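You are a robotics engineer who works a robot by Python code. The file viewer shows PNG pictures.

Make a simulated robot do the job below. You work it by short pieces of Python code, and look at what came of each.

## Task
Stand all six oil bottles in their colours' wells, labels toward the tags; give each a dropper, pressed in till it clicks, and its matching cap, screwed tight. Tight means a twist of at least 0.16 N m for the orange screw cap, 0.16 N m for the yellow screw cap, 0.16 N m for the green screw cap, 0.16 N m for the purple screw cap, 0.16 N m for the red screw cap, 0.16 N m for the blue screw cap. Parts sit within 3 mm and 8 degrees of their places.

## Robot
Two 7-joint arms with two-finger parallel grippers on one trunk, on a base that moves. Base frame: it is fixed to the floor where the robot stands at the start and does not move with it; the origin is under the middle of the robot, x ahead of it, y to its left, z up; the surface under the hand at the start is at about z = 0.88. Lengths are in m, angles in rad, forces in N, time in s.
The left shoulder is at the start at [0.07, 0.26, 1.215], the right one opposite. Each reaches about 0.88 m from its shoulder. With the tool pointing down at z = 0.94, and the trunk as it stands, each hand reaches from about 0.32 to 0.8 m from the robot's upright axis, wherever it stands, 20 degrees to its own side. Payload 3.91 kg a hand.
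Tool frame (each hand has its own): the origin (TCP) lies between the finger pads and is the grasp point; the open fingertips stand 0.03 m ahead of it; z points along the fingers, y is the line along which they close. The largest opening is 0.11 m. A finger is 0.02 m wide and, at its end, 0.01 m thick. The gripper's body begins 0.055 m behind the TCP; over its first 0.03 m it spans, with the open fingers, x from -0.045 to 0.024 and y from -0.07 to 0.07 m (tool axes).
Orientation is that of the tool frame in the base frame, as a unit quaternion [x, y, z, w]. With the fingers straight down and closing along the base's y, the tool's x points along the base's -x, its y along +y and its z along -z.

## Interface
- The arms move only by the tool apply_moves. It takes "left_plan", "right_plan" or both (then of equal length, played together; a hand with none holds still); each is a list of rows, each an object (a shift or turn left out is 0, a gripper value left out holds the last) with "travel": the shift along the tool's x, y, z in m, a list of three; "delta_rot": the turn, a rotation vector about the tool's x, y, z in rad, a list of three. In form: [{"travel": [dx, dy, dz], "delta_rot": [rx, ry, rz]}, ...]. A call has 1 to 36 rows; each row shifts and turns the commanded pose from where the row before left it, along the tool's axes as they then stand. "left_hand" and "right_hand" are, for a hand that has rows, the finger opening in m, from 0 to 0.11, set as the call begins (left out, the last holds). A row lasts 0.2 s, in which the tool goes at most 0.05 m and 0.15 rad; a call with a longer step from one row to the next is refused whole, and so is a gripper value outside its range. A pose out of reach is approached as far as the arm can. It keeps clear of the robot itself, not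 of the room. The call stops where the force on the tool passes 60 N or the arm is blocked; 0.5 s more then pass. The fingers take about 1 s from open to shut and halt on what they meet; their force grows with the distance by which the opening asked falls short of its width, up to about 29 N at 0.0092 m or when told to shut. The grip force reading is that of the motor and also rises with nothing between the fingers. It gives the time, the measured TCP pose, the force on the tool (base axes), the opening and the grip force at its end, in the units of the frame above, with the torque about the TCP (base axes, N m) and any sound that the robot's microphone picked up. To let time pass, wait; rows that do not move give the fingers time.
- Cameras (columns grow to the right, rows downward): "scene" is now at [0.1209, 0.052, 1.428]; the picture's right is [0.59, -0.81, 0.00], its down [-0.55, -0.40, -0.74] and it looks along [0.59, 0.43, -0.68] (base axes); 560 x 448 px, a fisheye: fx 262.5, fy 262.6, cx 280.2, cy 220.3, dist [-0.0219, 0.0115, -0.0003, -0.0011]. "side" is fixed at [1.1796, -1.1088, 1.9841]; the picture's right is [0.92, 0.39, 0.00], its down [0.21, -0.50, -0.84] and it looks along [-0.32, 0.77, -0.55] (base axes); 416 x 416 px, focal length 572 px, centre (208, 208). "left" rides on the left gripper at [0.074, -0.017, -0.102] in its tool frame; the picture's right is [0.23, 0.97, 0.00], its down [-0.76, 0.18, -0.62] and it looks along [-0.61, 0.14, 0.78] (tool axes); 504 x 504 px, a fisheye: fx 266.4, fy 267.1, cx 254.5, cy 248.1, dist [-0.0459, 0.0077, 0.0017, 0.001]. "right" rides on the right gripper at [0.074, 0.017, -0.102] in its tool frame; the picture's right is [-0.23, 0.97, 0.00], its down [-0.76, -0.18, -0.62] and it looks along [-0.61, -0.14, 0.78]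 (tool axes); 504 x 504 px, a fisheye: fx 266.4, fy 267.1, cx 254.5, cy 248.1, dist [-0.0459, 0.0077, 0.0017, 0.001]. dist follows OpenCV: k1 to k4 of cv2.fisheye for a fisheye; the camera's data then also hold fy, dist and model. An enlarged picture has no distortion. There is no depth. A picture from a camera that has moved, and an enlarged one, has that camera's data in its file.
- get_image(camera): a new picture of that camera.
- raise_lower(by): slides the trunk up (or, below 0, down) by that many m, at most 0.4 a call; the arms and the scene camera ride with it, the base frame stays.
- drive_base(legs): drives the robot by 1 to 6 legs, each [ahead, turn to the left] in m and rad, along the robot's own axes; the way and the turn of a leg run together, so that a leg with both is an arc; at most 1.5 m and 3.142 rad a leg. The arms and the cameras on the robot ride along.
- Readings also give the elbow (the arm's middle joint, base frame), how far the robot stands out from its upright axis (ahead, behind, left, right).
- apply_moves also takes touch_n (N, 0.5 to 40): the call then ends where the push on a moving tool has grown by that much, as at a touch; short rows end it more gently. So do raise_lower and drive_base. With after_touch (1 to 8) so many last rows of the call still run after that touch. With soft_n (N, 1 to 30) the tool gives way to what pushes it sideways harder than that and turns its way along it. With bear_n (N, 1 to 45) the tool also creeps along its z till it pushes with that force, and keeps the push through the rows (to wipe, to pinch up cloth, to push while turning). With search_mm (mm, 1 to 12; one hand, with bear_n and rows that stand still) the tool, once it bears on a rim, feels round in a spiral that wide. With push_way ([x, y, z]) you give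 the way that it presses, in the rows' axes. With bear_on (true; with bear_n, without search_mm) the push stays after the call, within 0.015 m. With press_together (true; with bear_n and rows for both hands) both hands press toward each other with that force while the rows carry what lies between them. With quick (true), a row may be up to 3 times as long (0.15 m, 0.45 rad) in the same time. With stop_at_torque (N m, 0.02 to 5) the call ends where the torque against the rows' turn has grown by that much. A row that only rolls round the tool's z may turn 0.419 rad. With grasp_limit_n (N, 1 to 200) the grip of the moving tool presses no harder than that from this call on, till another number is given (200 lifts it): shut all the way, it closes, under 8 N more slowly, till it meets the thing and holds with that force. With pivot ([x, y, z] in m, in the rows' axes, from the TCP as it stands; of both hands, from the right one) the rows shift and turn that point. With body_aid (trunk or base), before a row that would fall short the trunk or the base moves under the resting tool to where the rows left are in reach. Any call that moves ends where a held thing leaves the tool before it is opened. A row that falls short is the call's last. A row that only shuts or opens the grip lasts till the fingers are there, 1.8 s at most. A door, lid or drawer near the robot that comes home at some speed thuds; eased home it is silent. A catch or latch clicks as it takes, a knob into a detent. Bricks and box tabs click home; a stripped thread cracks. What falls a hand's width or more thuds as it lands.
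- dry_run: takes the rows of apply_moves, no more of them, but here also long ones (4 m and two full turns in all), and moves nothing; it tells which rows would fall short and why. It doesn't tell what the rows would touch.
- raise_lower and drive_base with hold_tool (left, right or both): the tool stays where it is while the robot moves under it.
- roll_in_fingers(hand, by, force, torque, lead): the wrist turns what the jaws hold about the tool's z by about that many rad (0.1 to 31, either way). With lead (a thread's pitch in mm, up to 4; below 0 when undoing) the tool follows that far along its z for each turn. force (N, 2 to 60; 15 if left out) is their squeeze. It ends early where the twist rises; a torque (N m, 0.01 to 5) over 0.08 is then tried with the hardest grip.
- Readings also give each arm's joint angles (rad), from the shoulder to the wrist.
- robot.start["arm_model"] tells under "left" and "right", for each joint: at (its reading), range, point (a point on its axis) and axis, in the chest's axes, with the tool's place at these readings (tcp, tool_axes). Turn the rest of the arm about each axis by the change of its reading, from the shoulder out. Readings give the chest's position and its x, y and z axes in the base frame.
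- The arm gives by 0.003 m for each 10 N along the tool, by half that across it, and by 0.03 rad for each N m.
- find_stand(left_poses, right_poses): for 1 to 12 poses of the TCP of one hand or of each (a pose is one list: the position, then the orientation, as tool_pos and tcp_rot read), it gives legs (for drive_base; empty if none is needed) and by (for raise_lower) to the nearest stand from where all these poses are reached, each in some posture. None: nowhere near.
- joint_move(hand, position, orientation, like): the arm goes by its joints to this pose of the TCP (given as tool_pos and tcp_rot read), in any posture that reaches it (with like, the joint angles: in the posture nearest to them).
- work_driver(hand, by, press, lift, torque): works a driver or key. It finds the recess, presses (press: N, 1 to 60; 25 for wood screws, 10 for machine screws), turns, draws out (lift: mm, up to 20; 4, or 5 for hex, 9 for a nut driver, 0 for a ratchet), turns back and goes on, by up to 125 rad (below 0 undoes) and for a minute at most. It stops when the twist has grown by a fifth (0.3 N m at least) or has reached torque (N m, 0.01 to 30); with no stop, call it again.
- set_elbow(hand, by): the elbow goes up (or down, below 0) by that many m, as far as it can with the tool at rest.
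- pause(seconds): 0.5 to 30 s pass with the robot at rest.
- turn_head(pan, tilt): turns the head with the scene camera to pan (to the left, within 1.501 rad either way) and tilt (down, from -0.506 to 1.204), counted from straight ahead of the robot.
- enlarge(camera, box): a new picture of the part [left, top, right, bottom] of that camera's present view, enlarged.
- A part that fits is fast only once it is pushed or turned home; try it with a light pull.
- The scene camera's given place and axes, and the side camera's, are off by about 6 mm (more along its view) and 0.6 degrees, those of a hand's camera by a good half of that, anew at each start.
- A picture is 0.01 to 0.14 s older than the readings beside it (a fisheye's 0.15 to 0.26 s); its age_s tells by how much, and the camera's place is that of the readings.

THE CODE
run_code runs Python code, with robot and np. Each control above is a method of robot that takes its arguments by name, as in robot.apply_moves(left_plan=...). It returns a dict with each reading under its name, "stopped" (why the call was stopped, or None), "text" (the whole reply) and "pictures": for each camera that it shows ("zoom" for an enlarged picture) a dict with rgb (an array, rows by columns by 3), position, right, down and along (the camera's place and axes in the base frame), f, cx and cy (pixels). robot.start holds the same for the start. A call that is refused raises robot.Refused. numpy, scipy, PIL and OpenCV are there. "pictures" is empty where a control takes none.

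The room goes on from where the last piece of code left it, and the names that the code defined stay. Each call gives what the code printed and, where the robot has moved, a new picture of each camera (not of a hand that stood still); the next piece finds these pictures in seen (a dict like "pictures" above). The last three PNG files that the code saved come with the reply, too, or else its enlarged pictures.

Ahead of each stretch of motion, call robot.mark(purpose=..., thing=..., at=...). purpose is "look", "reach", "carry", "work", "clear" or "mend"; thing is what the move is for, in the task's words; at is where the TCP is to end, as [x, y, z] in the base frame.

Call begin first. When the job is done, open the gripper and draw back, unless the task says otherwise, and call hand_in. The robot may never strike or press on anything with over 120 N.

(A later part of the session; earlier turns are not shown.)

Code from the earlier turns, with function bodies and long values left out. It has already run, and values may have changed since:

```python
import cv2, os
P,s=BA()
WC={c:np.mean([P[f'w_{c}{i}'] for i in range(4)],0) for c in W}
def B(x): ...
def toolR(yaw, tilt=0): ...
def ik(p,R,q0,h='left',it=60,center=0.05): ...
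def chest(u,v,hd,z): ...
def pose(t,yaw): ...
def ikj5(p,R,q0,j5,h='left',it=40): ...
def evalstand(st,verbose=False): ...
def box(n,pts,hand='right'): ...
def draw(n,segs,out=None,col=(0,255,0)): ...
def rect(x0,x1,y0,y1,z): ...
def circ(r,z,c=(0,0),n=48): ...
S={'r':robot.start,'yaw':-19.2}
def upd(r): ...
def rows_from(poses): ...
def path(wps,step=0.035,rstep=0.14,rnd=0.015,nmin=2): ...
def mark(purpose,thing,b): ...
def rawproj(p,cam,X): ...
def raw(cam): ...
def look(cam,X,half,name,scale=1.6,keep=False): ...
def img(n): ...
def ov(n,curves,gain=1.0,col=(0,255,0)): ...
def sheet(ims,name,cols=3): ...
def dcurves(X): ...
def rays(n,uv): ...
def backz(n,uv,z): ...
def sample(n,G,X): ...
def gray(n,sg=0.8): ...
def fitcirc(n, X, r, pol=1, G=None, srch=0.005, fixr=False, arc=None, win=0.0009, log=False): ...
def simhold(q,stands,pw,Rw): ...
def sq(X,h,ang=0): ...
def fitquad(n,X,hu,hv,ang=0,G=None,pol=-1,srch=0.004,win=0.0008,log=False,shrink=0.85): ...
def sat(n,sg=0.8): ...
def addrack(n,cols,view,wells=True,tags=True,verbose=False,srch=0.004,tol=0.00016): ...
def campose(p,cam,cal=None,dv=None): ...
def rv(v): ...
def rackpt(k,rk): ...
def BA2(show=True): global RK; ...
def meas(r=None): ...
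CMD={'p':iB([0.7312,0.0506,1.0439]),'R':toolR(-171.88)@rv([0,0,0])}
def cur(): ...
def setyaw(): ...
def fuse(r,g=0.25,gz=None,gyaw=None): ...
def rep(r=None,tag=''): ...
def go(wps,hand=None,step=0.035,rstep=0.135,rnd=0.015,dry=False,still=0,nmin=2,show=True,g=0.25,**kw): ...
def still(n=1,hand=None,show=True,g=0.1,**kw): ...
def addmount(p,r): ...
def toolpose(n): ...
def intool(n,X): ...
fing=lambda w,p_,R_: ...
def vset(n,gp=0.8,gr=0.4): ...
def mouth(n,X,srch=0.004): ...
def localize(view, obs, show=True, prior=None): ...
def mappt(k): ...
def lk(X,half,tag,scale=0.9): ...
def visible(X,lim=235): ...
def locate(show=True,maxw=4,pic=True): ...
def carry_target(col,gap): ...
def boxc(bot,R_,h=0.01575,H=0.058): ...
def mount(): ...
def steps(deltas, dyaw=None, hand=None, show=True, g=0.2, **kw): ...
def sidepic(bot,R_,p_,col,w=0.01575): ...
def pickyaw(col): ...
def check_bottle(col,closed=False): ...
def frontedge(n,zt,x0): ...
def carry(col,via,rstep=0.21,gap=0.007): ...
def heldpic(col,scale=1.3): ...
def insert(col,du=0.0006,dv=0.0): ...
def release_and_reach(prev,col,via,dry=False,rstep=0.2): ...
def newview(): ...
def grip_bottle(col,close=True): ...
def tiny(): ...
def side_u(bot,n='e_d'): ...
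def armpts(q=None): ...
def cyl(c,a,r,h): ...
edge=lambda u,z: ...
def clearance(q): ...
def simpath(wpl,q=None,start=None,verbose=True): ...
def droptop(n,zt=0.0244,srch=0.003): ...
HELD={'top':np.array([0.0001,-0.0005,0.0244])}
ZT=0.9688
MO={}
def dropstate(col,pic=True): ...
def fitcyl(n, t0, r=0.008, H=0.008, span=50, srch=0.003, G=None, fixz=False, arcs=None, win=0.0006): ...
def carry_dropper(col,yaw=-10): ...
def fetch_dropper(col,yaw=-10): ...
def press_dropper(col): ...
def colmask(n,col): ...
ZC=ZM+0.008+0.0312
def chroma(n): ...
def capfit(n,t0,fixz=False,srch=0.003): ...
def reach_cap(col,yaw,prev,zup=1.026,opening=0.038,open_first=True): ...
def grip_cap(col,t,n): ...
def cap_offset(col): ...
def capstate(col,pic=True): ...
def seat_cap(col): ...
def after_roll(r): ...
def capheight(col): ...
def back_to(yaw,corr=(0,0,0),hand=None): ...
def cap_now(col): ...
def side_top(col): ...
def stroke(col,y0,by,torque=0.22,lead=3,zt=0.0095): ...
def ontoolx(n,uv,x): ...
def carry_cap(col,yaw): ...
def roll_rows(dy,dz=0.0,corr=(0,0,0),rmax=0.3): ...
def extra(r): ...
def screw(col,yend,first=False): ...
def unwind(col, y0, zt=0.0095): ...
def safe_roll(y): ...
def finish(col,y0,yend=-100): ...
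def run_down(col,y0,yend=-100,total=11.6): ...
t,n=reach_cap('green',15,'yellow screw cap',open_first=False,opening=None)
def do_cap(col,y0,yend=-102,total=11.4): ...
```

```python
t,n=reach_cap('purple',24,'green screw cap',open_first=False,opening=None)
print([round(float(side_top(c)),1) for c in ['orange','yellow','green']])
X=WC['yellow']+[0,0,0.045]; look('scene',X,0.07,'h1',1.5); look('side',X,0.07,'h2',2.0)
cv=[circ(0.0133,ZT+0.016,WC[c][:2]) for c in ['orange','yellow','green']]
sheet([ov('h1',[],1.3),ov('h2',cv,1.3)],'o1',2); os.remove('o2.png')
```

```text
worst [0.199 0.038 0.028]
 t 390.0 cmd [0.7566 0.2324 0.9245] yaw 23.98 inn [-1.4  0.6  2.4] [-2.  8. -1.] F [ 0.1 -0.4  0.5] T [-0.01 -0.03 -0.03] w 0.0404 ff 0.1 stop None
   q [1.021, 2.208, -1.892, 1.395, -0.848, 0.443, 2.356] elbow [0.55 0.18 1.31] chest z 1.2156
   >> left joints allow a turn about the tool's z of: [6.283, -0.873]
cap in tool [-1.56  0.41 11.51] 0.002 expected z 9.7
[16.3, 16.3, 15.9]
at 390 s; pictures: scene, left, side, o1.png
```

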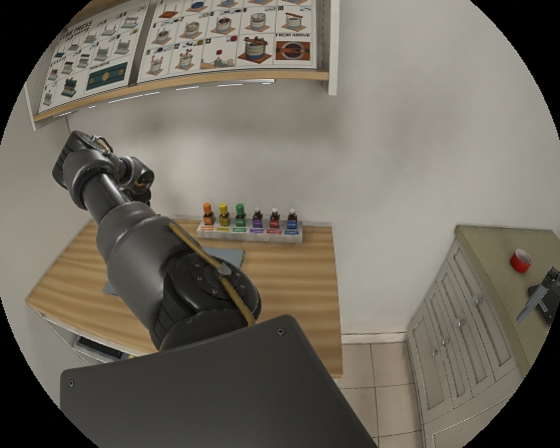

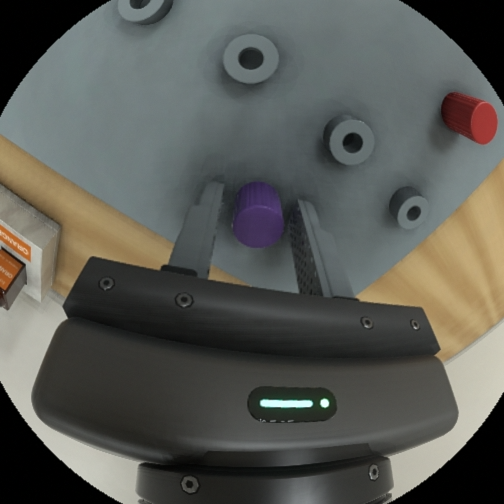

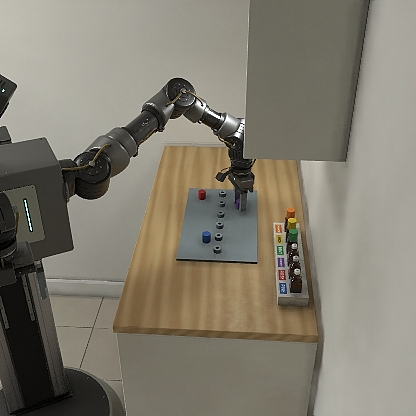

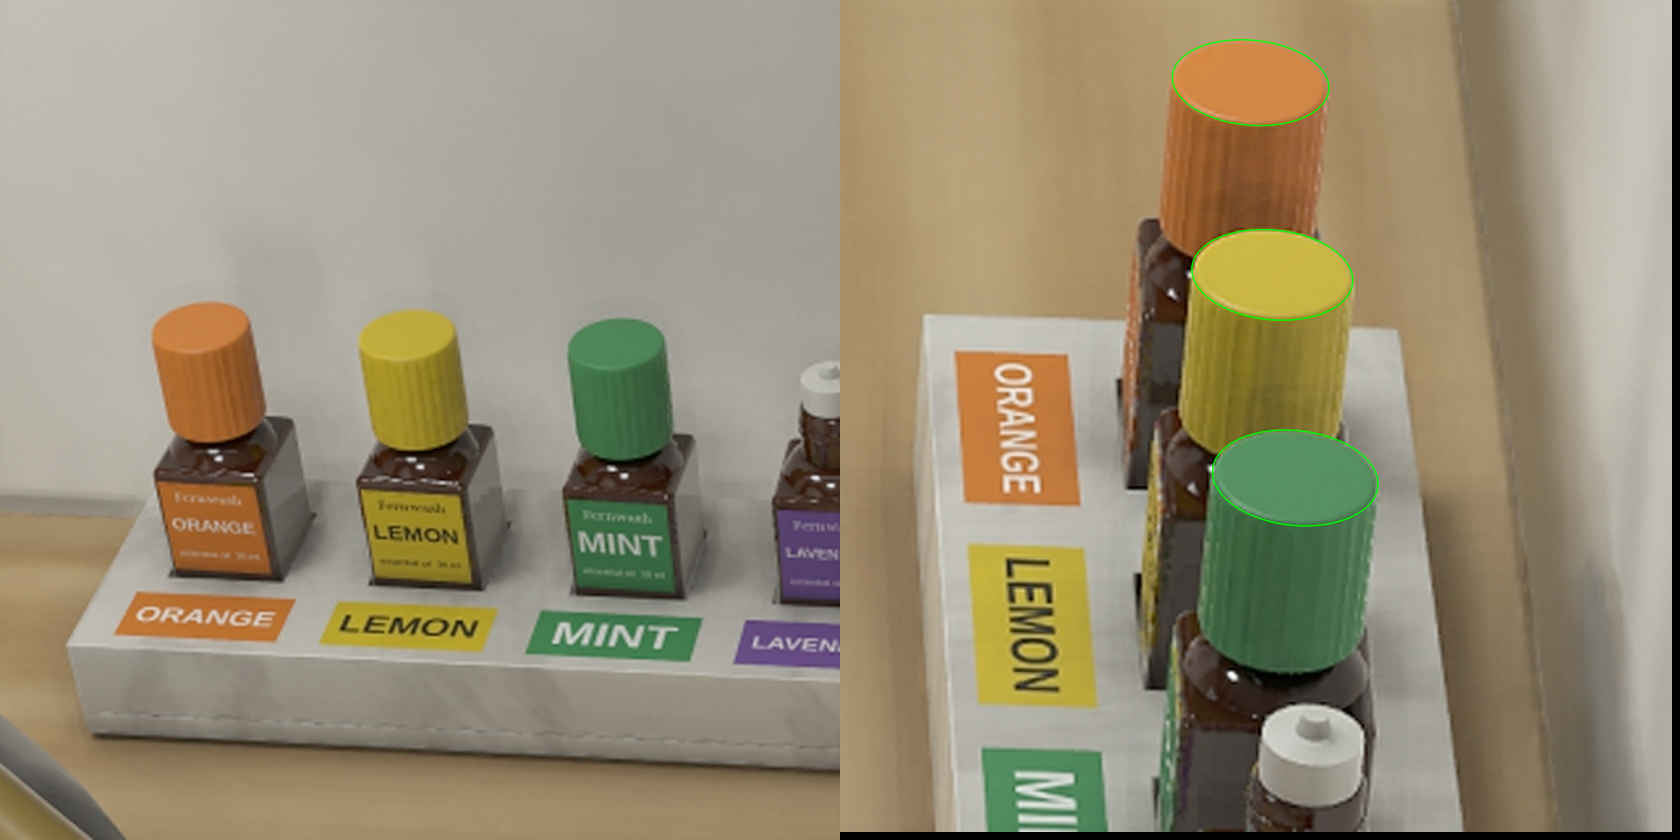

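```python
grip_cap('purple',t,n); carry_cap('purple',22)
```

```text
grip 0.0256 28.8 cap [-1.33  0.35 10.59] 0.003
worst [0.03  0.036 0.028]
 t 394.4 cmd [ 0.9181 -0.0953  1.0273] yaw 22.02 inn [-0.3  0.8 -1.3] [-0.  4.  1.] F [ 0.6 -0.4  0.3] T [0.01 0.02 0.  ] w 0.0255 ff 28.5 stop None
   q [-0.23, 1.95, -0.264, 1.206, -1.223, 0.525, 2.751] elbow [ 0.69 -0.01  1.34] chest z 1.2153
   >> left joints allow a turn about the tool's z of: [6.283, -0.349]
v95 n 16 dv mm [-0.4  0.2 -0.7] [ 1.9 -1.5  1.1] rms 0.05
vision-cmd mm [ 1.1 -0.8 -1.5] mrad [1.  1.6 3.4]
cap bottom - mouth [ 2.03  0.27 16.41] tilt [-0.0026  0.0009]
at 394 s; pictures: scene, left, side, o2.png
```

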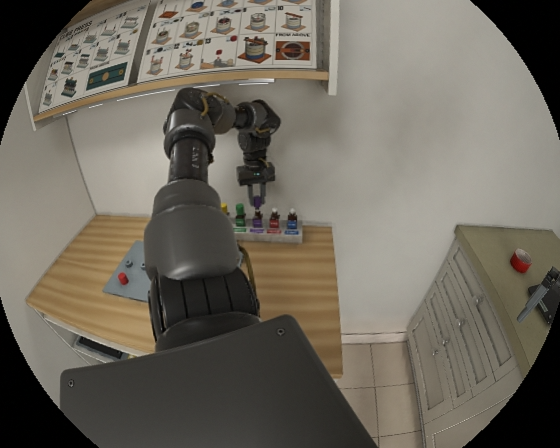

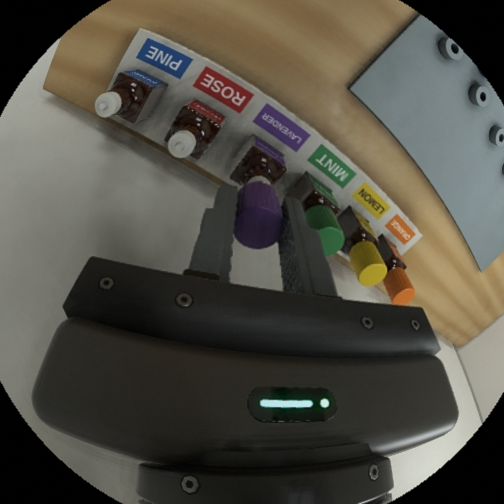

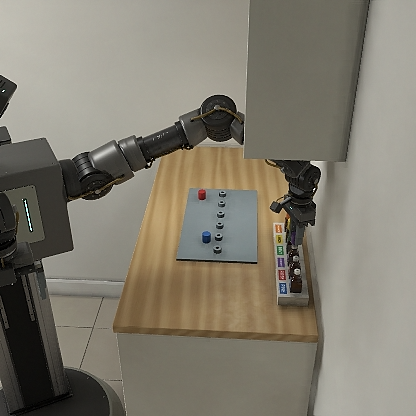

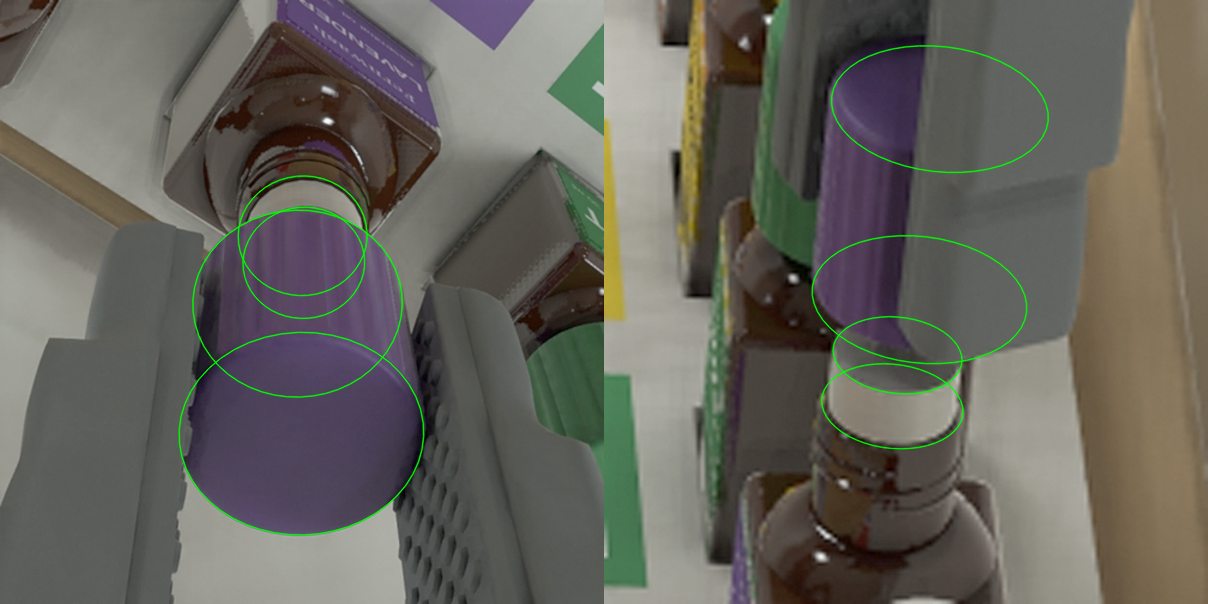

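```python
def screw(col,yend,first=False):
    y=S['yaw']; dy=yend-y; poses=roll_rows(dy,dz=0.003*dy/360-(0.0005 if first else 0))
    if first:
        ecc=np.array([0.75*HELD['cap'][0],0,0]); R0=CMD['R']; poses=[(p+R0@ecc-R@ecc,R) for p,R in poses]
    rows=([] if first else [{'travel':[0,0,0]}])+rows_from(poses)
    r=robot.apply_moves(left_plan=rows,left_hand=0.0205,quick=True,stop_at_torque=0.15)
    CMD['p'],CMD['R']=poses[-1]; S['yaw']=yend
    p,R=meas(r); xb=B(R[:,0]); ym=np.degrees(np.arctan2(-xb[1],-xb[0]))
    if abs(ym-yend)>2: CMD['R']=toolR(ym); S['yaw']=ym
    fuse(r,0.15); S['turn']+=np.radians(y-S['yaw'])
    print('screw t',r['time'],'yaw %.0f turn %.2f'%(S['yaw'],S['turn']),'F',B(r['left_force']).round(1),'Tz',r['left_torque'][2],'w',r['left_gripper_width'],'ff',r['left_finger_force'],'top %.1f'%side_top(col),'q',r['left_joint angles'][4:],extra(r))
    return r
HELD['cap']=HELD['cap']+[0.0003,0,-0.0005]
do_cap('purple',22,yend=-104,total=11.0)
```

```text
t 397.4 cmd [ 0.9172 -0.0957  1.0015] yaw 22.06 inn [-1.1  2.7 11.4] [-0.  6.  0.] F [ 0.3 -0.6  0.7] T [0.01 0.05 0.  ] w 0.0255 ff 29.1 stop stopped in row 12 (left hand): the force on the tool changed by as much as was asked; the commanded pose now lies on the row's line, as far along as the tool got
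   q [-0.243, 1.904, -0.257, 1.22, -1.197, 0.48, 2.765] elbow [ 0.7  -0.01  1.32] chest z 1.2152
   >> left joints allow a turn about the tool's z of: [6.283, -0.349] | stopped in row 12 (left hand): the force on the tool changed by as much as was asked; the commanded pose now lies on the row's line, as far along as the tool got
tool - mouth [ 0.15  0.19 30.91] cap bottom (if no slip) -9.18 tilt [-0.0027  0.0004]
vision-cmd mm [ 1.1  0.4 -1.8] mrad [0.5 1.5 2.1]
screw t 399.7 yaw -104 turn 2.20 F [1.5 0.5 3.5] Tz 0.01 w 0.0257 ff 15.4 top 21.6 q [-0.62, 0.682, 0.901] 
back  t 401.9 cap was [-1.1 -0.1 10. ] corr [-0.4 -1.  -0.3] inn [-0.8 -0.6  0.3] [-2. -2.  2.] F [-0.4 -0.4  0.1] w 0.0357 q [-1.216, 0.452, 2.759] 
screw t 404.8 yaw -104 turn 4.40 F [-1.5  2.4 -0.8] Tz 0.02 w 0.0258 ff 17.5 top 20.4 q [-0.613, 0.686, 0.911] 
back  t 407.3 cap was [-1.3  0.2  8.6] corr [-0.1 -0.9  0.4] inn [-0.8  1.1  0.1] [-2. -0.  6.] F [ 0.3 -0.3 -0.3] w 0.0359 q [-1.197, 0.471, 2.772] 
screw t 410.3 yaw -104 turn 6.60 F [0.7 1.8 0. ] Tz 0.04 w 0.0257 ff 14.2 top 18.6 q [-0.593, 0.689, 0.916] 
back  t 412.7 cap was [-1.   0.1  8.5] corr [ 0.  -0.5  0.5] inn [-1.   0.4 -0.2] [-2.  2.  6.] F [-0.4 -0.2 -0.1] w 0.0357 q [-1.222, 0.454, 2.758] 
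screw t 415.4 yaw -104 turn 8.80 F [-0.4  0.7  0. ] Tz 0.0 w 0.0257 ff 14.9 top 17.0 q [-0.616, 0.689, 0.902] 
back  t 417.7 cap was [-0.9  0.1  9. ] corr [ 0.1 -0.2  0.2] inn [-0.5  0.3  0.5] [2. 0. 6.] F [ 0.  -1.1 -0.5] w 0.0356 q [-1.22, 0.45, 2.761] 
screw t 420.4 yaw -104 turn 11.00 F [-0.3  2.3 -0.1] Tz 0.03 w 0.0256 ff 14.6 top 15.8 q [-0.623, 0.681, 0.901] 
back  t 422.8 cap was [-0.5  0.   9.5] corr [ 0.1  0.  -0. ] inn [ 0.2 -0.1  1.1] [-2. -0.  4.] F [-0.1 -0.6 -0.7] w 0.0353 q [-1.211, 0.457, 2.765] 
final t 443.5 yaw -72 turn 12.43 top 16.2 fingers rolled: 1.431 | strokes: 4 | stopped: the twist at the wrist rose to the torque asked for
tool - mouth [ 1.28 -0.35 26.5 ] cap bottom (if no slip) -13.59 tilt [-0.0011 -0.0071]
cap in tool [ 0.42 -0.38 11.38] 0.042 cap top - mouth [ 0.77 -0.15 15.11]
vision-cmd mm [ 1.2  0.  -1.2] mrad [-5.4  0.3  1.5]
tight True
at 444 s; pictures: scene, left, side, o2.png
```

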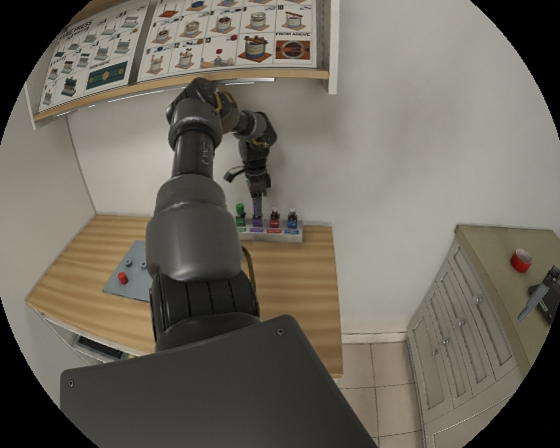

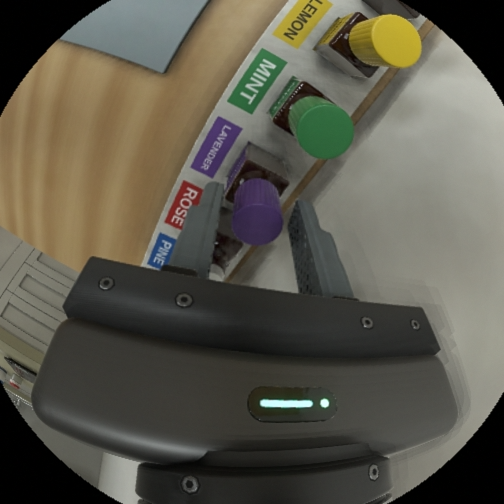

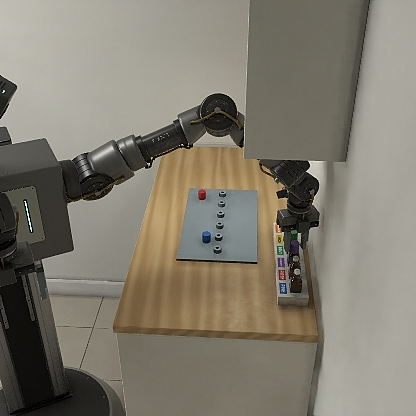

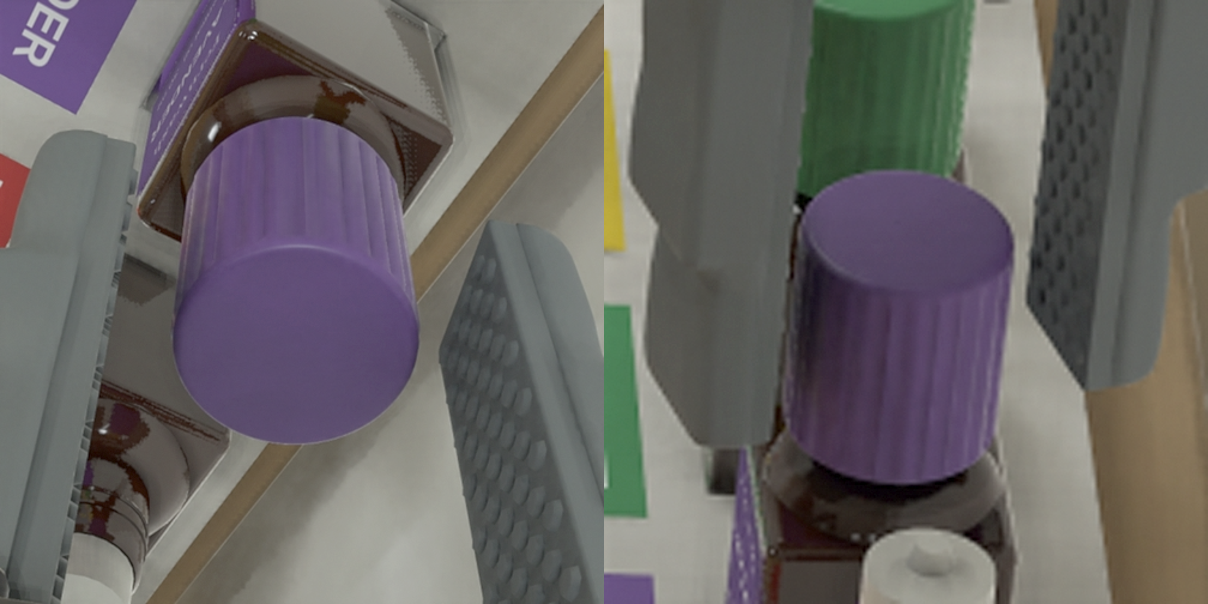

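```python
t,n=reach_cap('red',10,'purple screw cap',zup=1.036,open_first=False,opening=None)
if np.abs(t[:2]).max()<0.003:
    grip_cap('red',t,n); carry_cap('red',14)
```

```text
worst [0.006 0.01  0.044]
Traceback (most recent call last):
  File "code83", line 2, in <module>
    t,n=reach_cap('red',10,'purple screw cap',zup=1.036,open_first=False,opening=None)
        ~~~~~~~~~^^^^^^^^^^^^^^^^^^^^^^^^^^^^^^^^^^^^^^^^^^^^^^^^^^^^^^^^^^^^^^^^^^^^^
  File "code65", line 10, in reach_cap
    simpath(wp,verbose=False); print('worst',S['worst'].round(3)); assert S['worst'][0]>0.03 and S['worst'][1]>0.009
                                                                          ^^^^^^^^^^^^^^^^^^^^^^^^^^^^^^^^^^^^^^^^^^
AssertionError
at 444 s; pictures: none, as the robot has not moved
```

```python
p=B(CMD['p']); d=B(P['c_red']); y0=S['yaw']; print(S['r']['left_joint angles'],y0,clearance(np.array(S['r']['left_joint angles'])))
wp=[(p[0]-0.001,p[1],1.032,y0),(0.87,p[1]+0.03,1.03,-45),(0.78,0.06,0.99,-15),(d[0]+0.03,d[1]-0.04,0.962,10),(d[0],d[1],0.955,10),(d[0],d[1],ZC,10)]
simpath(wp)
```

```text
[-0.3, 2.03, -0.476, 1.306, -0.867, 0.625, 1.309] -72.05135076017964 (np.float64(0.024546731472891912), np.float64(0.04374892719922807))
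[  0.9182  -0.0958   1.032  -72.0514] [-0.27  2.09 -0.49  1.3  -0.9   0.68  1.3 ] marg 0.47 cupb 0.013 wall 0.043 elbow [ 0.68 -0.03  1.37]
[  0.87    -0.0658   1.03   -45.    ] [ 0.12  2.06 -0.68  1.52 -1.05  0.51  1.74] marg 0.42 cupb 0.013 wall 0.050 elbow [0.66 0.03 1.37]
[  0.78   0.06   0.99 -15.  ] [ 0.65  2.21 -1.35  1.79 -0.9   0.36  2.15] marg 0.36 cupb 0.028 wall 0.091 elbow [0.58 0.12 1.38]
[ 0.6511  0.2476  0.962  10.    ] [ 0.94  2.49 -1.92  1.73 -0.75  0.37  2.12] marg 0.07 cupb 0.084 wall 0.175 elbow [0.46 0.2  1.37]
[ 0.6211  0.2876  0.955  10.    ] [ 0.98  2.53 -2.03  1.66 -0.72  0.4   2.01] marg 0.03 cupb 0.154 wall 0.292 elbow [0.44 0.2  1.36]
[ 0.6211  0.2876  0.9239 10.    ] [ 1.05  2.5  -2.09  1.64 -0.7   0.36  2.  ] marg 0.03 cupb 0.177 wall 0.319 elbow [0.45 0.21 1.34]
at 444 s; pictures: none, as the robot has not moved
```

```python
def arrive_cap(col,wp):
    mark('reach',col+' screw cap',wp[-1]); go(wp,step=0.033,rnd=0.009)
    newview(); n=lk(CMD['p']-[0,0,0.02],0.03,'c',1.0); z0=CMD['p'][2]-P['c_'+col][2]; t,er=capfit(n,[0,0,z0]); print('cap in tool',(t*1000).round(2),round(er*1000,3),'expected z',round(z0*1000,1)); return t,n
t,n=arrive_cap('red',wp)
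assert np.abs(t[:2]).max()<0.003
grip_cap('red',t,n)
p=B(CMD['p']); w=B(MO['red']); zh=ZT+0.0112+0.007+HELD['cap'][2]+0.030; yaw=14
wp=[(p[0]+0.003,p[1]-0.004,p[2]+0.03,10),(0.72,0.10,0.99,5),(0.868,w[1]+0.005,zh+0.004,6),(w[0]-0.003,w[1],zh+0.005,yaw),(w[0],w[1],zh,yaw)]
simpath(wp)
if S['worst'][0]>0.01 and S['worst'][1]>0.009:
    mark('carry','red screw cap',wp[-1]); go(wp,step=0.033,rnd=0.01); cap_offset('red')
else: tiny()
```

```text
t 448.2 cmd [0.621  0.2876 0.9237] yaw 9.98 inn [-0.2  0.2 -0.9] [-4.  2. -1.] F [ 0.1 -0.   0. ] T [ 0.01  0.01 -0.01] w 0.0404 ff 0.0 stop None
   q [1.066, 2.505, -2.089, 1.637, -0.717, 0.354, 1.991] elbow [0.44 0.22 1.34] chest z 1.2137
   >> left joints allow a turn about the tool's z of: [5.411, -1.047]
cap in tool [ 0.2  -0.05  7.01] 0.03 expected z 8.9
grip 0.0255 28.9 cap [-0.21  0.32  7.05] 0.004
[ 0.624   0.2836  0.9525 10.    ] [ 1.    2.53 -2.02  1.66 -0.74  0.39  2.01] marg 0.04 cupb 0.175 wall 0.317 elbow [0.44 0.21 1.36]
[0.72 0.1  0.99 5.  ] [ 0.79  2.34 -1.51  1.93 -0.89  0.3   2.44] marg 0.05 cupb 0.097 wall 0.220 elbow [0.52 0.16 1.39]
[ 0.868  -0.1479  1.028   6.    ] [-0.09  1.91 -0.17  1.49 -1.34  0.35  2.69] marg 0.13 cupb 0.038 wall 0.080 elbow [0.69 0.   1.33]
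[ 0.9153 -0.1529  1.029  14.    ] [-0.43  1.98 -0.01  1.22 -1.25  0.51  2.71] marg 0.13 cupb 0.024 wall 0.038 elbow [ 0.7  -0.04  1.34]
[ 0.9183 -0.1529  1.024  14.    ] [-0.46  1.98 -0.01  1.21 -1.23  0.51  2.71] marg 0.22 cupb 0.024 wall 0.035 elbow [ 0.7  -0.05  1.33]
 t 453.4 cmd [ 0.918  -0.1524  1.0242] yaw 13.96 inn [-1.1  1.9  0.8] [-2. -2. -3.] F [-0.1  0.6  0. ] T [ 0.01 -0.01 -0.02] w 0.0254 ff 29.1 stop None
   q [-0.414, 2.009, -0.108, 1.255, -1.152, 0.548, 2.758] elbow [ 0.7  -0.05  1.34] chest z 1.2142
   >> left joints allow a turn about the tool's z of: [6.283, -0.349]
v105 n 16 dv mm [-1.1 -0.2  0.1] [ 2.7  2.  -1.6] rms 0.04
vision-cmd mm [-0.5  0.3  0.6] mrad [ 0.8 -0.9 -0.4]
cap bottom - mouth [-0.57  1.14 18.97] tilt [0.0014 0.0002]
at 453 s; pictures: scene, left, side, o2.png
```

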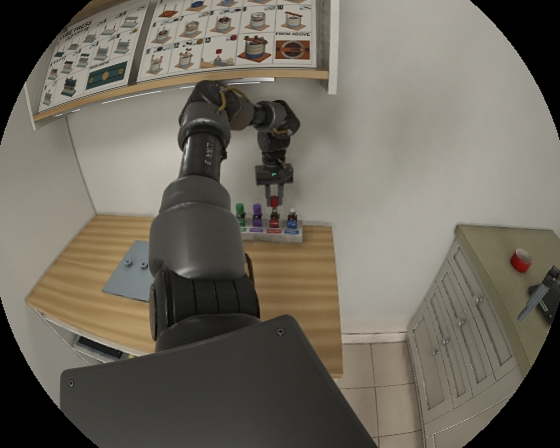

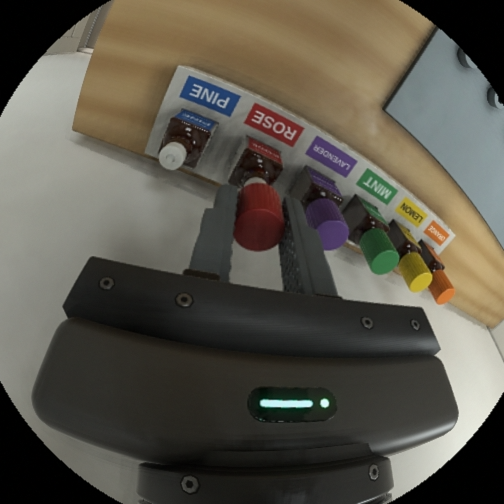

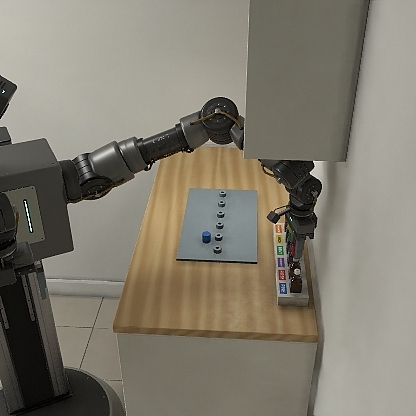

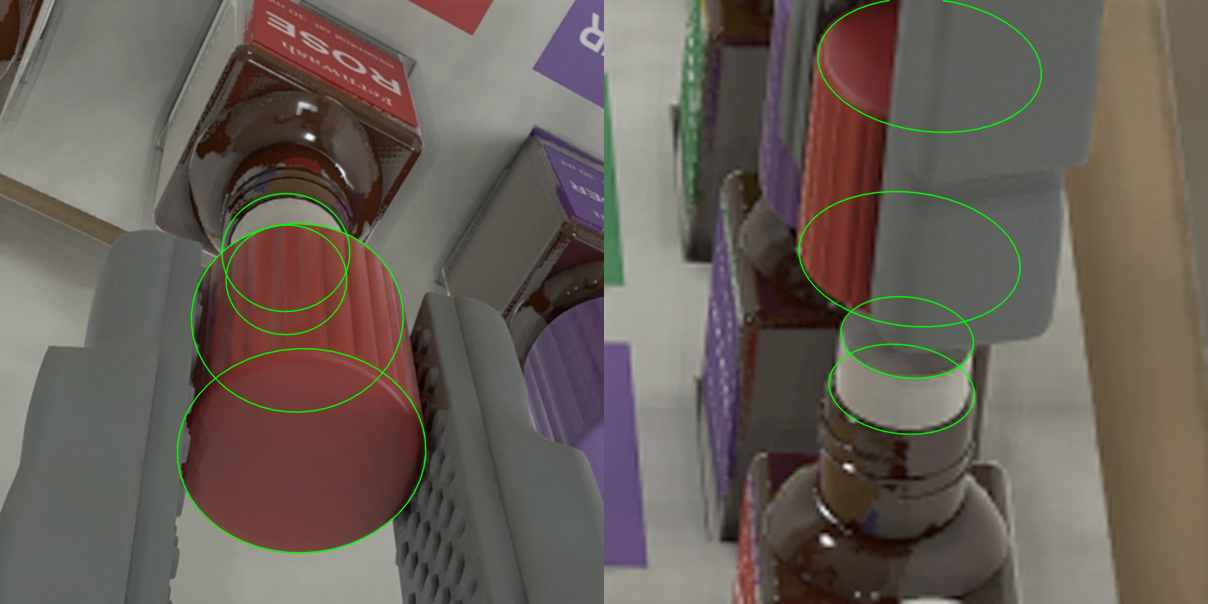

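```python
do_cap('red',14,yend=-110,total=11.0)
```

```text
t 456.2 cmd [ 0.918  -0.1529  0.9979] yaw 13.94 inn [-0.6  1.7 10.9] [-2. -2. -2.] F [ 0.4 -0.3  0.5] T [ 0.03  0.01 -0.02] w 0.0254 ff 29.1 stop stopped in row 11 (left hand): the force on the tool changed by as much as was asked; the commanded pose now lies on the row's line, as far along as the tool got
   q [-0.476, 1.976, -0.077, 1.257, -1.108, 0.517, 2.779] elbow [ 0.7  -0.05  1.33] chest z 1.2142
   >> left joints allow a turn about the tool's z of: [6.283, -0.349] | stopped in row 11 (left hand): the force on the tool changed by as much as was asked; the commanded pose now lies on the row's line, as far along as the tool got
tool - mouth [ 0.66 -0.46 27.99] cap bottom (if no slip) -9.06 tilt [ 0.0018 -0.0005]
vision-cmd mm [ 1.  -0.4 -1.1] mrad [-0.1 -1.4  0.8]
screw t 458.4 yaw -110 turn 2.16 F [-0.4  3.1  1.9] Tz 0.01 w 0.0257 ff 17.9 top 20.9 q [-0.557, 0.702, 0.941] 
back  t 460.8 cap was [0.4 0.1 6.4] corr [-0.   0.3  0.5] inn [-1.4 -0.4  0.3] [-6.  2.  4.] F [-0.3  0.2  0. ] w 0.0355 q [-1.11, 0.518, 2.782] 
screw t 463.5 yaw -110 turn 4.33 F [-0.8  0.6  0.5] Tz 0.05 w 0.0258 ff 14.4 top 20.0 q [-0.559, 0.693, 0.939] 
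back  t 466.3 cap was [0.4 0.1 6.7] corr [0.1 0.3 0.5] inn [-0.3 -0.4  0.7] [-0. -4.  4.] F [-0.4 -0.3  0.3] w 0.0358 q [-1.126, 0.497, 2.777] 
screw t 469.3 yaw -110 turn 6.49 F [-1.2  0.2 -0.5] Tz 0.02 w 0.0257 ff 14.6 top 19.3 q [-0.572, 0.691, 0.927] 
back  t 471.6 cap was [0.2 0.  6.9] corr [0.  0.1 0.5] inn [ 0.3 -0.2  1.1] [-4.  2.  8.] F [ 0.4 -0.  -0.5] w 0.0354 q [-1.145, 0.496, 2.763] 
screw t 474.4 yaw -110 turn 8.66 F [0.9 3.  1.3] Tz 0.02 w 0.0255 ff 14.5 top 17.5 q [-0.56, 0.696, 0.939] 
back  t 477.0 cap was [-0.  -0.1  7.2] corr [-0.1 -0.1  0.5] inn [-0.9 -0.1 -0.1] [-8. -6. -0.] F [-0.2 -0.2 -0.5] w 0.0355 q [-1.138, 0.49, 2.765] 
screw t 479.8 yaw -110 turn 10.82 F [-0.1  0.3 -0.8] Tz 0.01 w 0.0257 ff 15.0 top 17.0 q [-0.536, 0.705, 0.942] 
back  t 482.6 cap was [-0.   0.1  8.2] corr [ 0.1 -0.1  0.5] inn [-1.1  1.2 -0.1] [-2.  2.  4.] F [ 1.1 -0.6 -0.1] w 0.0358 q [-1.121, 0.506, 2.775] 
final t 496.5 yaw -81 turn 12.29 top 16.1 fingers rolled: 1.466 | strokes: 3 | stopped: the twist at the wrist rose to the torque asked for
tool - mouth [ 0.1  -0.93 25.13] cap bottom (if no slip) -11.92 tilt [-0.0021 -0.0026]
cap in tool [0.7  0.24 9.65] 0.059 cap top - mouth [ 0.21 -0.23 15.48]
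vision-cmd mm [ 0.5 -1.3 -0.4] mrad [-2.3  1.3  2.2]
tight True
at 497 s; pictures: scene, left, side, o2.png
```

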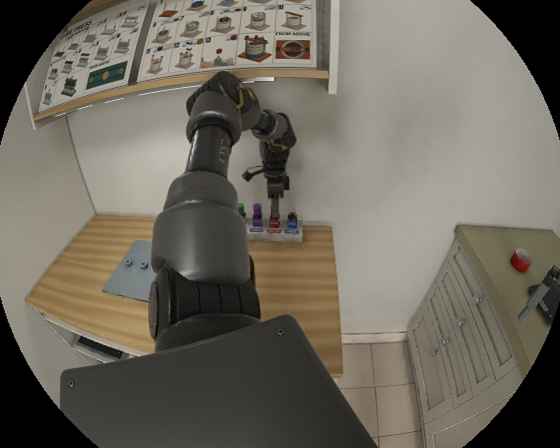

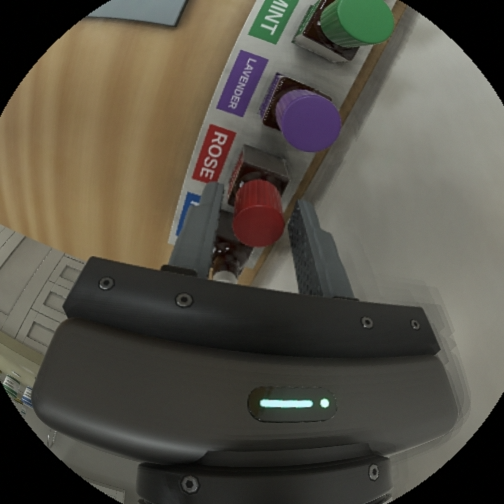

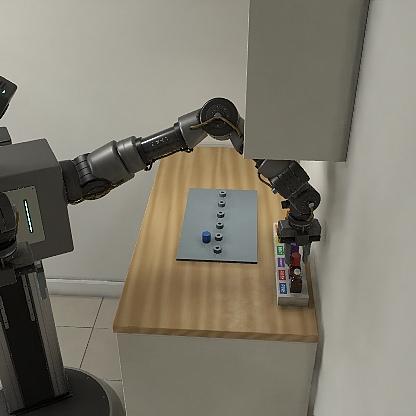

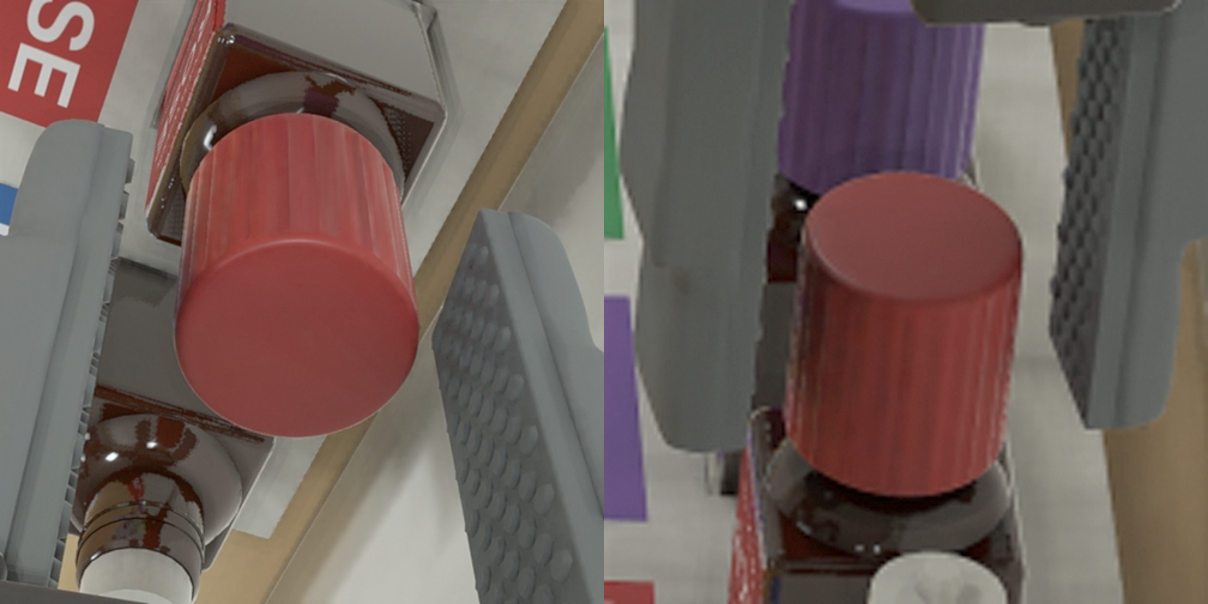

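```python
p=B(CMD['p']); d=B(P['c_blue']); y0=S['yaw']
wp=[(p[0],p[1],1.027,-30),(0.87,p[1]+0.02,1.027,-15),(d[0]+0.035,d[1]-0.025,0.972,0),(d[0],d[1],0.958,0),(d[0],d[1],ZC+0.001,0)]
simpath(wp); assert S['worst'][0]>0.02 and S['worst'][1]>0.009
t,n=arrive_cap('blue',wp)
assert np.abs(t[:2]).max()<0.003
grip_cap('blue',t,n)
p=B(CMD['p']); w=B(MO['blue']); zh=ZT+0.0112+0.007+HELD['cap'][2]+0.030; yaw=6
wp=[(p[0]+0.002,p[1]-0.003,p[2]+0.038,0),(0.74,-0.07,0.995,-4),(0.868,w[1]+0.005,zh+0.003,-4),(w[0]-0.003,w[1],zh+0.004,yaw),(w[0],w[1],zh,yaw)]
simpath(wp)
if S['worst'][0]>0.01 and S['worst'][1]>0.009:
    mark('carry','blue screw cap',wp[-1]); go(wp,step=0.033,rnd=0.01); cap_offset('blue')
    p=B(CMD['p']); simpath([(p[0],p[1],0.999,6),(p[0],p[1],0.999,-60),(p[0],p[1],0.999,-112)])
else: tiny()
```

```text
[  0.9183  -0.1536   1.027  -30.    ] [-0.43  2.06 -0.19  1.27 -1.05  0.61  2.05] marg 0.42 cupb 0.019 wall 0.043 elbow [ 0.7  -0.06  1.36]
[  0.87    -0.1336   1.027  -15.    ] [-0.05  1.98 -0.34  1.52 -1.19  0.43  2.35] marg 0.27 cupb 0.020 wall 0.046 elbow [0.68 0.   1.35]
[0.6882 0.008  0.972  0.    ] [ 0.73  2.27 -1.38  2.21 -0.88  0.13  2.68] marg 0.26 cupb 0.037 wall 0.095 elbow [0.56 0.14 1.38]
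[0.6532 0.033  0.958  0.    ] [ 0.79  2.33 -1.53  2.28 -0.82  0.06  2.62] marg 0.23 cupb 0.123 wall 0.250 elbow [0.53 0.16 1.38]
[0.6532 0.033  0.9249 0.    ] [ 0.83  2.26 -1.64  2.25 -0.78 -0.02  2.6 ] marg 0.24 cupb 0.149 wall 0.271 elbow [0.55 0.16 1.36]
 t 501.4 cmd [0.6531 0.0334 0.925 ] yaw -0.03 inn [-0.5  1.6  0.5] [-6.  1. -2.] F [0.7 0.6 0.1] T [0. 0. 0.] w 0.0405 ff 0.1 stop None
   q [0.82, 2.267, -1.641, 2.244, -0.763, -0.01, 2.592] elbow [0.55 0.16 1.36] chest z 1.2138
   >> left joints allow a turn about the tool's z of: [5.585, -0.349]
cap in tool [ 0.38 -1.41 11.07] 0.034 expected z 10.2
grip 0.0254 29.1 cap [-0.04  0.4  10.62] 0.03
[0.6551 0.0299 0.9636 0.    ] [ 0.77  2.34 -1.51  2.28 -0.82  0.07  2.63] marg 0.23 cupb 0.141 wall 0.272 elbow [0.53 0.15 1.39]
[ 0.74  -0.07   0.995 -4.   ] [ 0.56  2.12 -1.    2.1  -1.03  0.22  2.77] marg 0.24 cupb 0.080 wall 0.205 elbow [0.61 0.1  1.37]
[ 0.868  -0.2059  1.0306 -4.    ] [-0.38  1.99  0.04  1.49 -1.24  0.42  2.65] marg 0.14 cupb 0.025 wall 0.086 elbow [ 0.7  -0.04  1.35]
[ 0.9151 -0.2109  1.0316  6.    ] [-0.61  2.07  0.11  1.22 -1.17  0.56  2.7 ] marg 0.23 cupb 0.017 wall 0.044 elbow [ 0.71 -0.09  1.35]
[ 0.9181 -0.2109  1.0276  6.    ] [-0.63  2.07  0.12  1.21 -1.16  0.57  2.7 ] marg 0.29 cupb 0.017 wall 0.042 elbow [ 0.71 -0.09  1.34]
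 t 505.5 cmd [ 0.9177 -0.2113  1.0274] yaw 5.96 inn [-1.5 -1.4 -0.8] [-2.  0. -3.] F [ 0.1  0.2 -0.7] T [-0.01  0.   -0.01] w 0.0254 ff 29.2 stop None
   q [-0.614, 2.091, 0.059, 1.23, -1.108, 0.597, 2.73] elbow [ 0.7  -0.09  1.35] chest z 1.2138
   >> left joints allow a turn about the tool's z of: [6.283, -0.349]
v115 n 16 dv mm [-0.2 -0.3 -0.9] [ 3.3 -2.2 -3.8] rms 0.04
vision-cmd mm [ 0.3 -1.2 -1.1] mrad [ 0.9  1.  -5.4]
cap bottom - mouth [-0.12 -1.1  16.88] tilt [-0.001   0.0004]
[ 0.918  -0.2124  0.999   6.    ] [-0.68  2.06  0.09  1.24 -1.06  0.56  2.76] marg 0.24 cupb 0.016 wall 0.043 elbow [ 0.71 -0.09  1.33]
[  0.918   -0.2124   0.999  -60.    ] [-0.65  2.16 -0.16  1.31 -0.79  0.66  1.77] marg 0.33 cupb 0.016 wall 0.043 elbow [ 0.7  -0.11  1.36]
[   0.918    -0.2124    0.999  -112.    ] [-0.66  2.25 -0.34  1.35 -0.52  0.72  1.02] marg 0.31 cupb 0.012 wall 0.052 elbow [ 0.69 -0.13  1.38]
at 506 s; pictures: scene, left, side, o2.png
```

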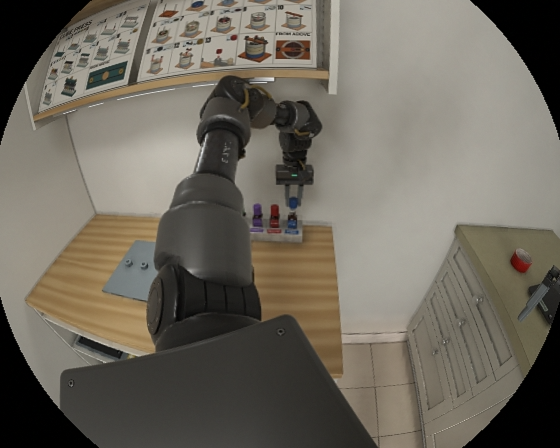

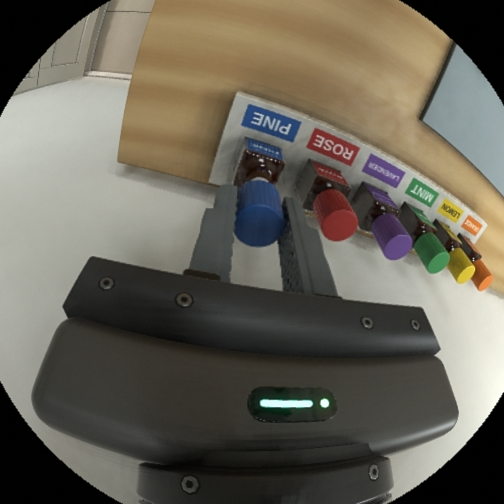

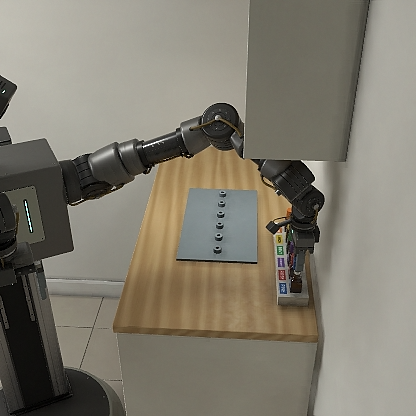

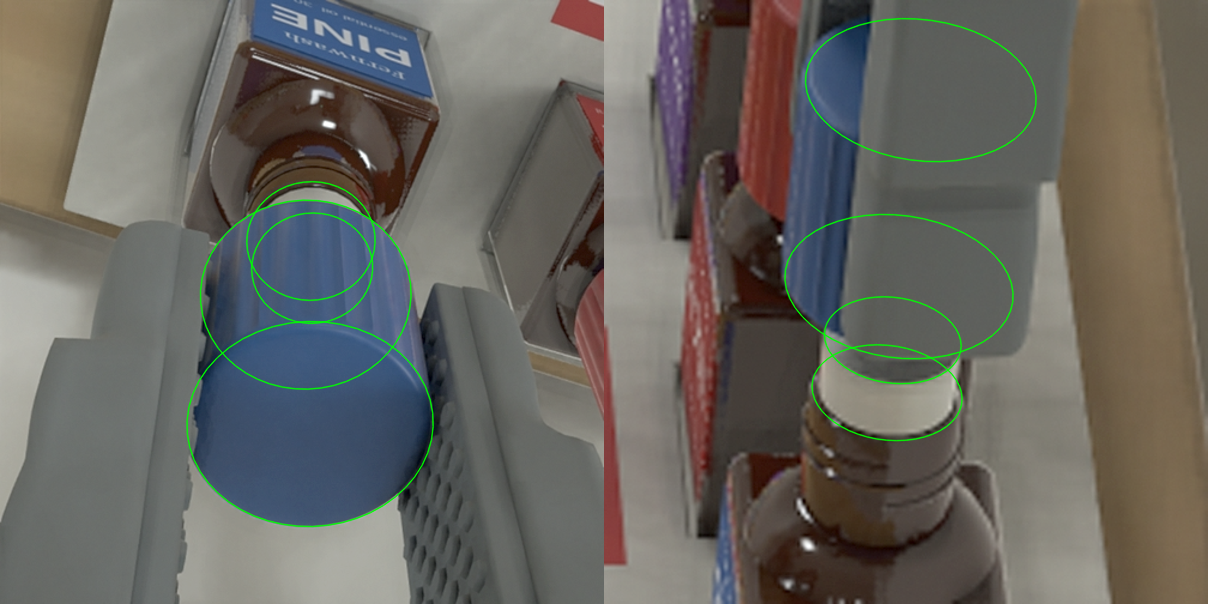

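```python
do_cap('blue',6,yend=-100,total=11.15)
```

```text
t 508.3 cmd [ 0.9181 -0.211   1.0005] yaw 5.88 inn [-0.1  1.8  9.9] [-2.  2. -1.] F [-0.6  0.1  0.5] T [-0.03  0.04 -0.03] w 0.0254 ff 28.7 stop stopped in row 12 (left hand): the force on the tool changed by as much as was asked; the commanded pose now lies on the row's line, as far along as the tool got
   q [-0.67, 2.061, 0.082, 1.234, -1.065, 0.567, 2.747] elbow [ 0.71 -0.09  1.33] chest z 1.2138
   >> left joints allow a turn about the tool's z of: [6.283, -0.349] | stopped in row 12 (left hand): the force on the tool changed by as much as was asked; the commanded pose now lies on the row's line, as far along as the tool got
tool - mouth [ 0.7   0.34 31.23] cap bottom (if no slip) -9.40 tilt [-0.0008 -0.0023]
vision-cmd mm [ 0.7  0.4 -0.5] mrad [-2.   0.3  0.4]
screw t 510.4 yaw -100 turn 1.85 F [0.4 0.8 0.8] Tz 0.04 w 0.026 ff 15.1 top 21.6 q [-0.595, 0.705, 1.185] 
back  t 512.6 cap was [-0.4  0.4 11.2] corr [ 0.2 -0.4 -0.5] inn [-1.4  0.9  1.4] [ 2. -2.  3.] F [-1.5  0.3 -0.2] w 0.0357 q [-1.096, 0.538, 2.744] 
screw t 515.1 yaw -100 turn 3.70 F [ 0.6 -0.3  0.9] Tz 0.03 w 0.0257 ff 15.0 top 19.9 q [-0.607, 0.7, 1.176] 
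back  t 517.2 cap was [-1.   0.3  9.3] corr [ 0.1 -0.8  0.1] inn [-0.4  0.4 -0.5] [0. 2. 5.] F [-1.6  0.  -0.6] w 0.0359 q [-1.073, 0.55, 2.754] 
screw t 519.7 yaw -100 turn 5.55 F [-0.   2.1 -0.3] Tz 0.04 w 0.0261 ff 17.5 top 18.9 q [-0.616, 0.691, 1.176] 
back  t 522.0 cap was [-0.7  0.3  9.1] corr [ 0.2 -0.4  0.2] inn [-0.1 -1.3  1. ] [0. 2. 1.] F [ 0.7 -0.  -0.1] w 0.0358 q [-1.079, 0.548, 2.747] 
screw t 524.9 yaw -100 turn 7.40 F [-1.1  2.3  0.8] Tz 0.01 w 0.0257 ff 17.0 top 17.3 q [-0.609, 0.707, 1.178] 
back  t 527.0 cap was [-0.8  0.3  9.9] corr [ 0.1 -0.3 -0.2] inn [ 0.1  1.4 -0.1] [-2.  0.  3.] F [ 0.2 -0.5  0.2] w 0.0355 q [-1.1, 0.541, 2.735] 
screw t 529.7 yaw -100 turn 9.25 F [-1.2  1.1  1.5] Tz 0.04 w 0.0255 ff 14.2 top 16.6 q [-0.606, 0.703, 1.176] 
back  t 532.1 cap was [-0.4  0.2  9.5] corr [ 0.1 -0.  -0. ] inn [0.2 0.8 0.7] [ 2. -4. -3.] F [-0.  -0.6 -0.3] w 0.0358 q [-1.098, 0.531, 2.733] 
screw t 534.8 yaw -100 turn 11.10 F [-0.4  1.   0.9] Tz 0.04 w 0.0255 ff 14.1 top 15.6 q [-0.63, 0.703, 1.164] 
back  t 536.9 cap was [-0.4  0.2  8.8] corr [ 0.1 -0.1  0.4] inn [-0.8  0.2  0.2] [-0. -2.  1.] F [0.5 0.5 0. ] w 0.0354 q [-1.08, 0.534, 2.747] 
final t 544.1 yaw -100 turn 12.95 top 16.1 fingers rolled: 1.85 | strokes: 2
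back  t 546.2 cap was [-0.3  0.  10.8] corr [ 0.  -0.1 -0.5] inn [ 1.4  1.1 -0.9] [-0. -4.  1.] F [ 0.2  0.7 -0.3] w 0.0357 q [-1.185, 0.476, 2.683] 
final t 557.0 yaw -6 turn 13.07 top 23.4 fingers rolled: 0.122 | strokes: 2 | stopped: the twist at the wrist rose to the torque asked for
tool - mouth [ 1.85 -0.01 24.58] cap bottom (if no slip) -16.04 tilt [-0.0022 -0.0003]
cap in tool [-0.17  0.22 10.34] 0.025 cap top - mouth [ 2.02  0.18 14.25]
vision-cmd mm [ 1.1  0.  -1.2] mrad [ 0.2  2.2 -1.8]
tight True
at 557 s; pictures: scene, left, side, o2.png
```

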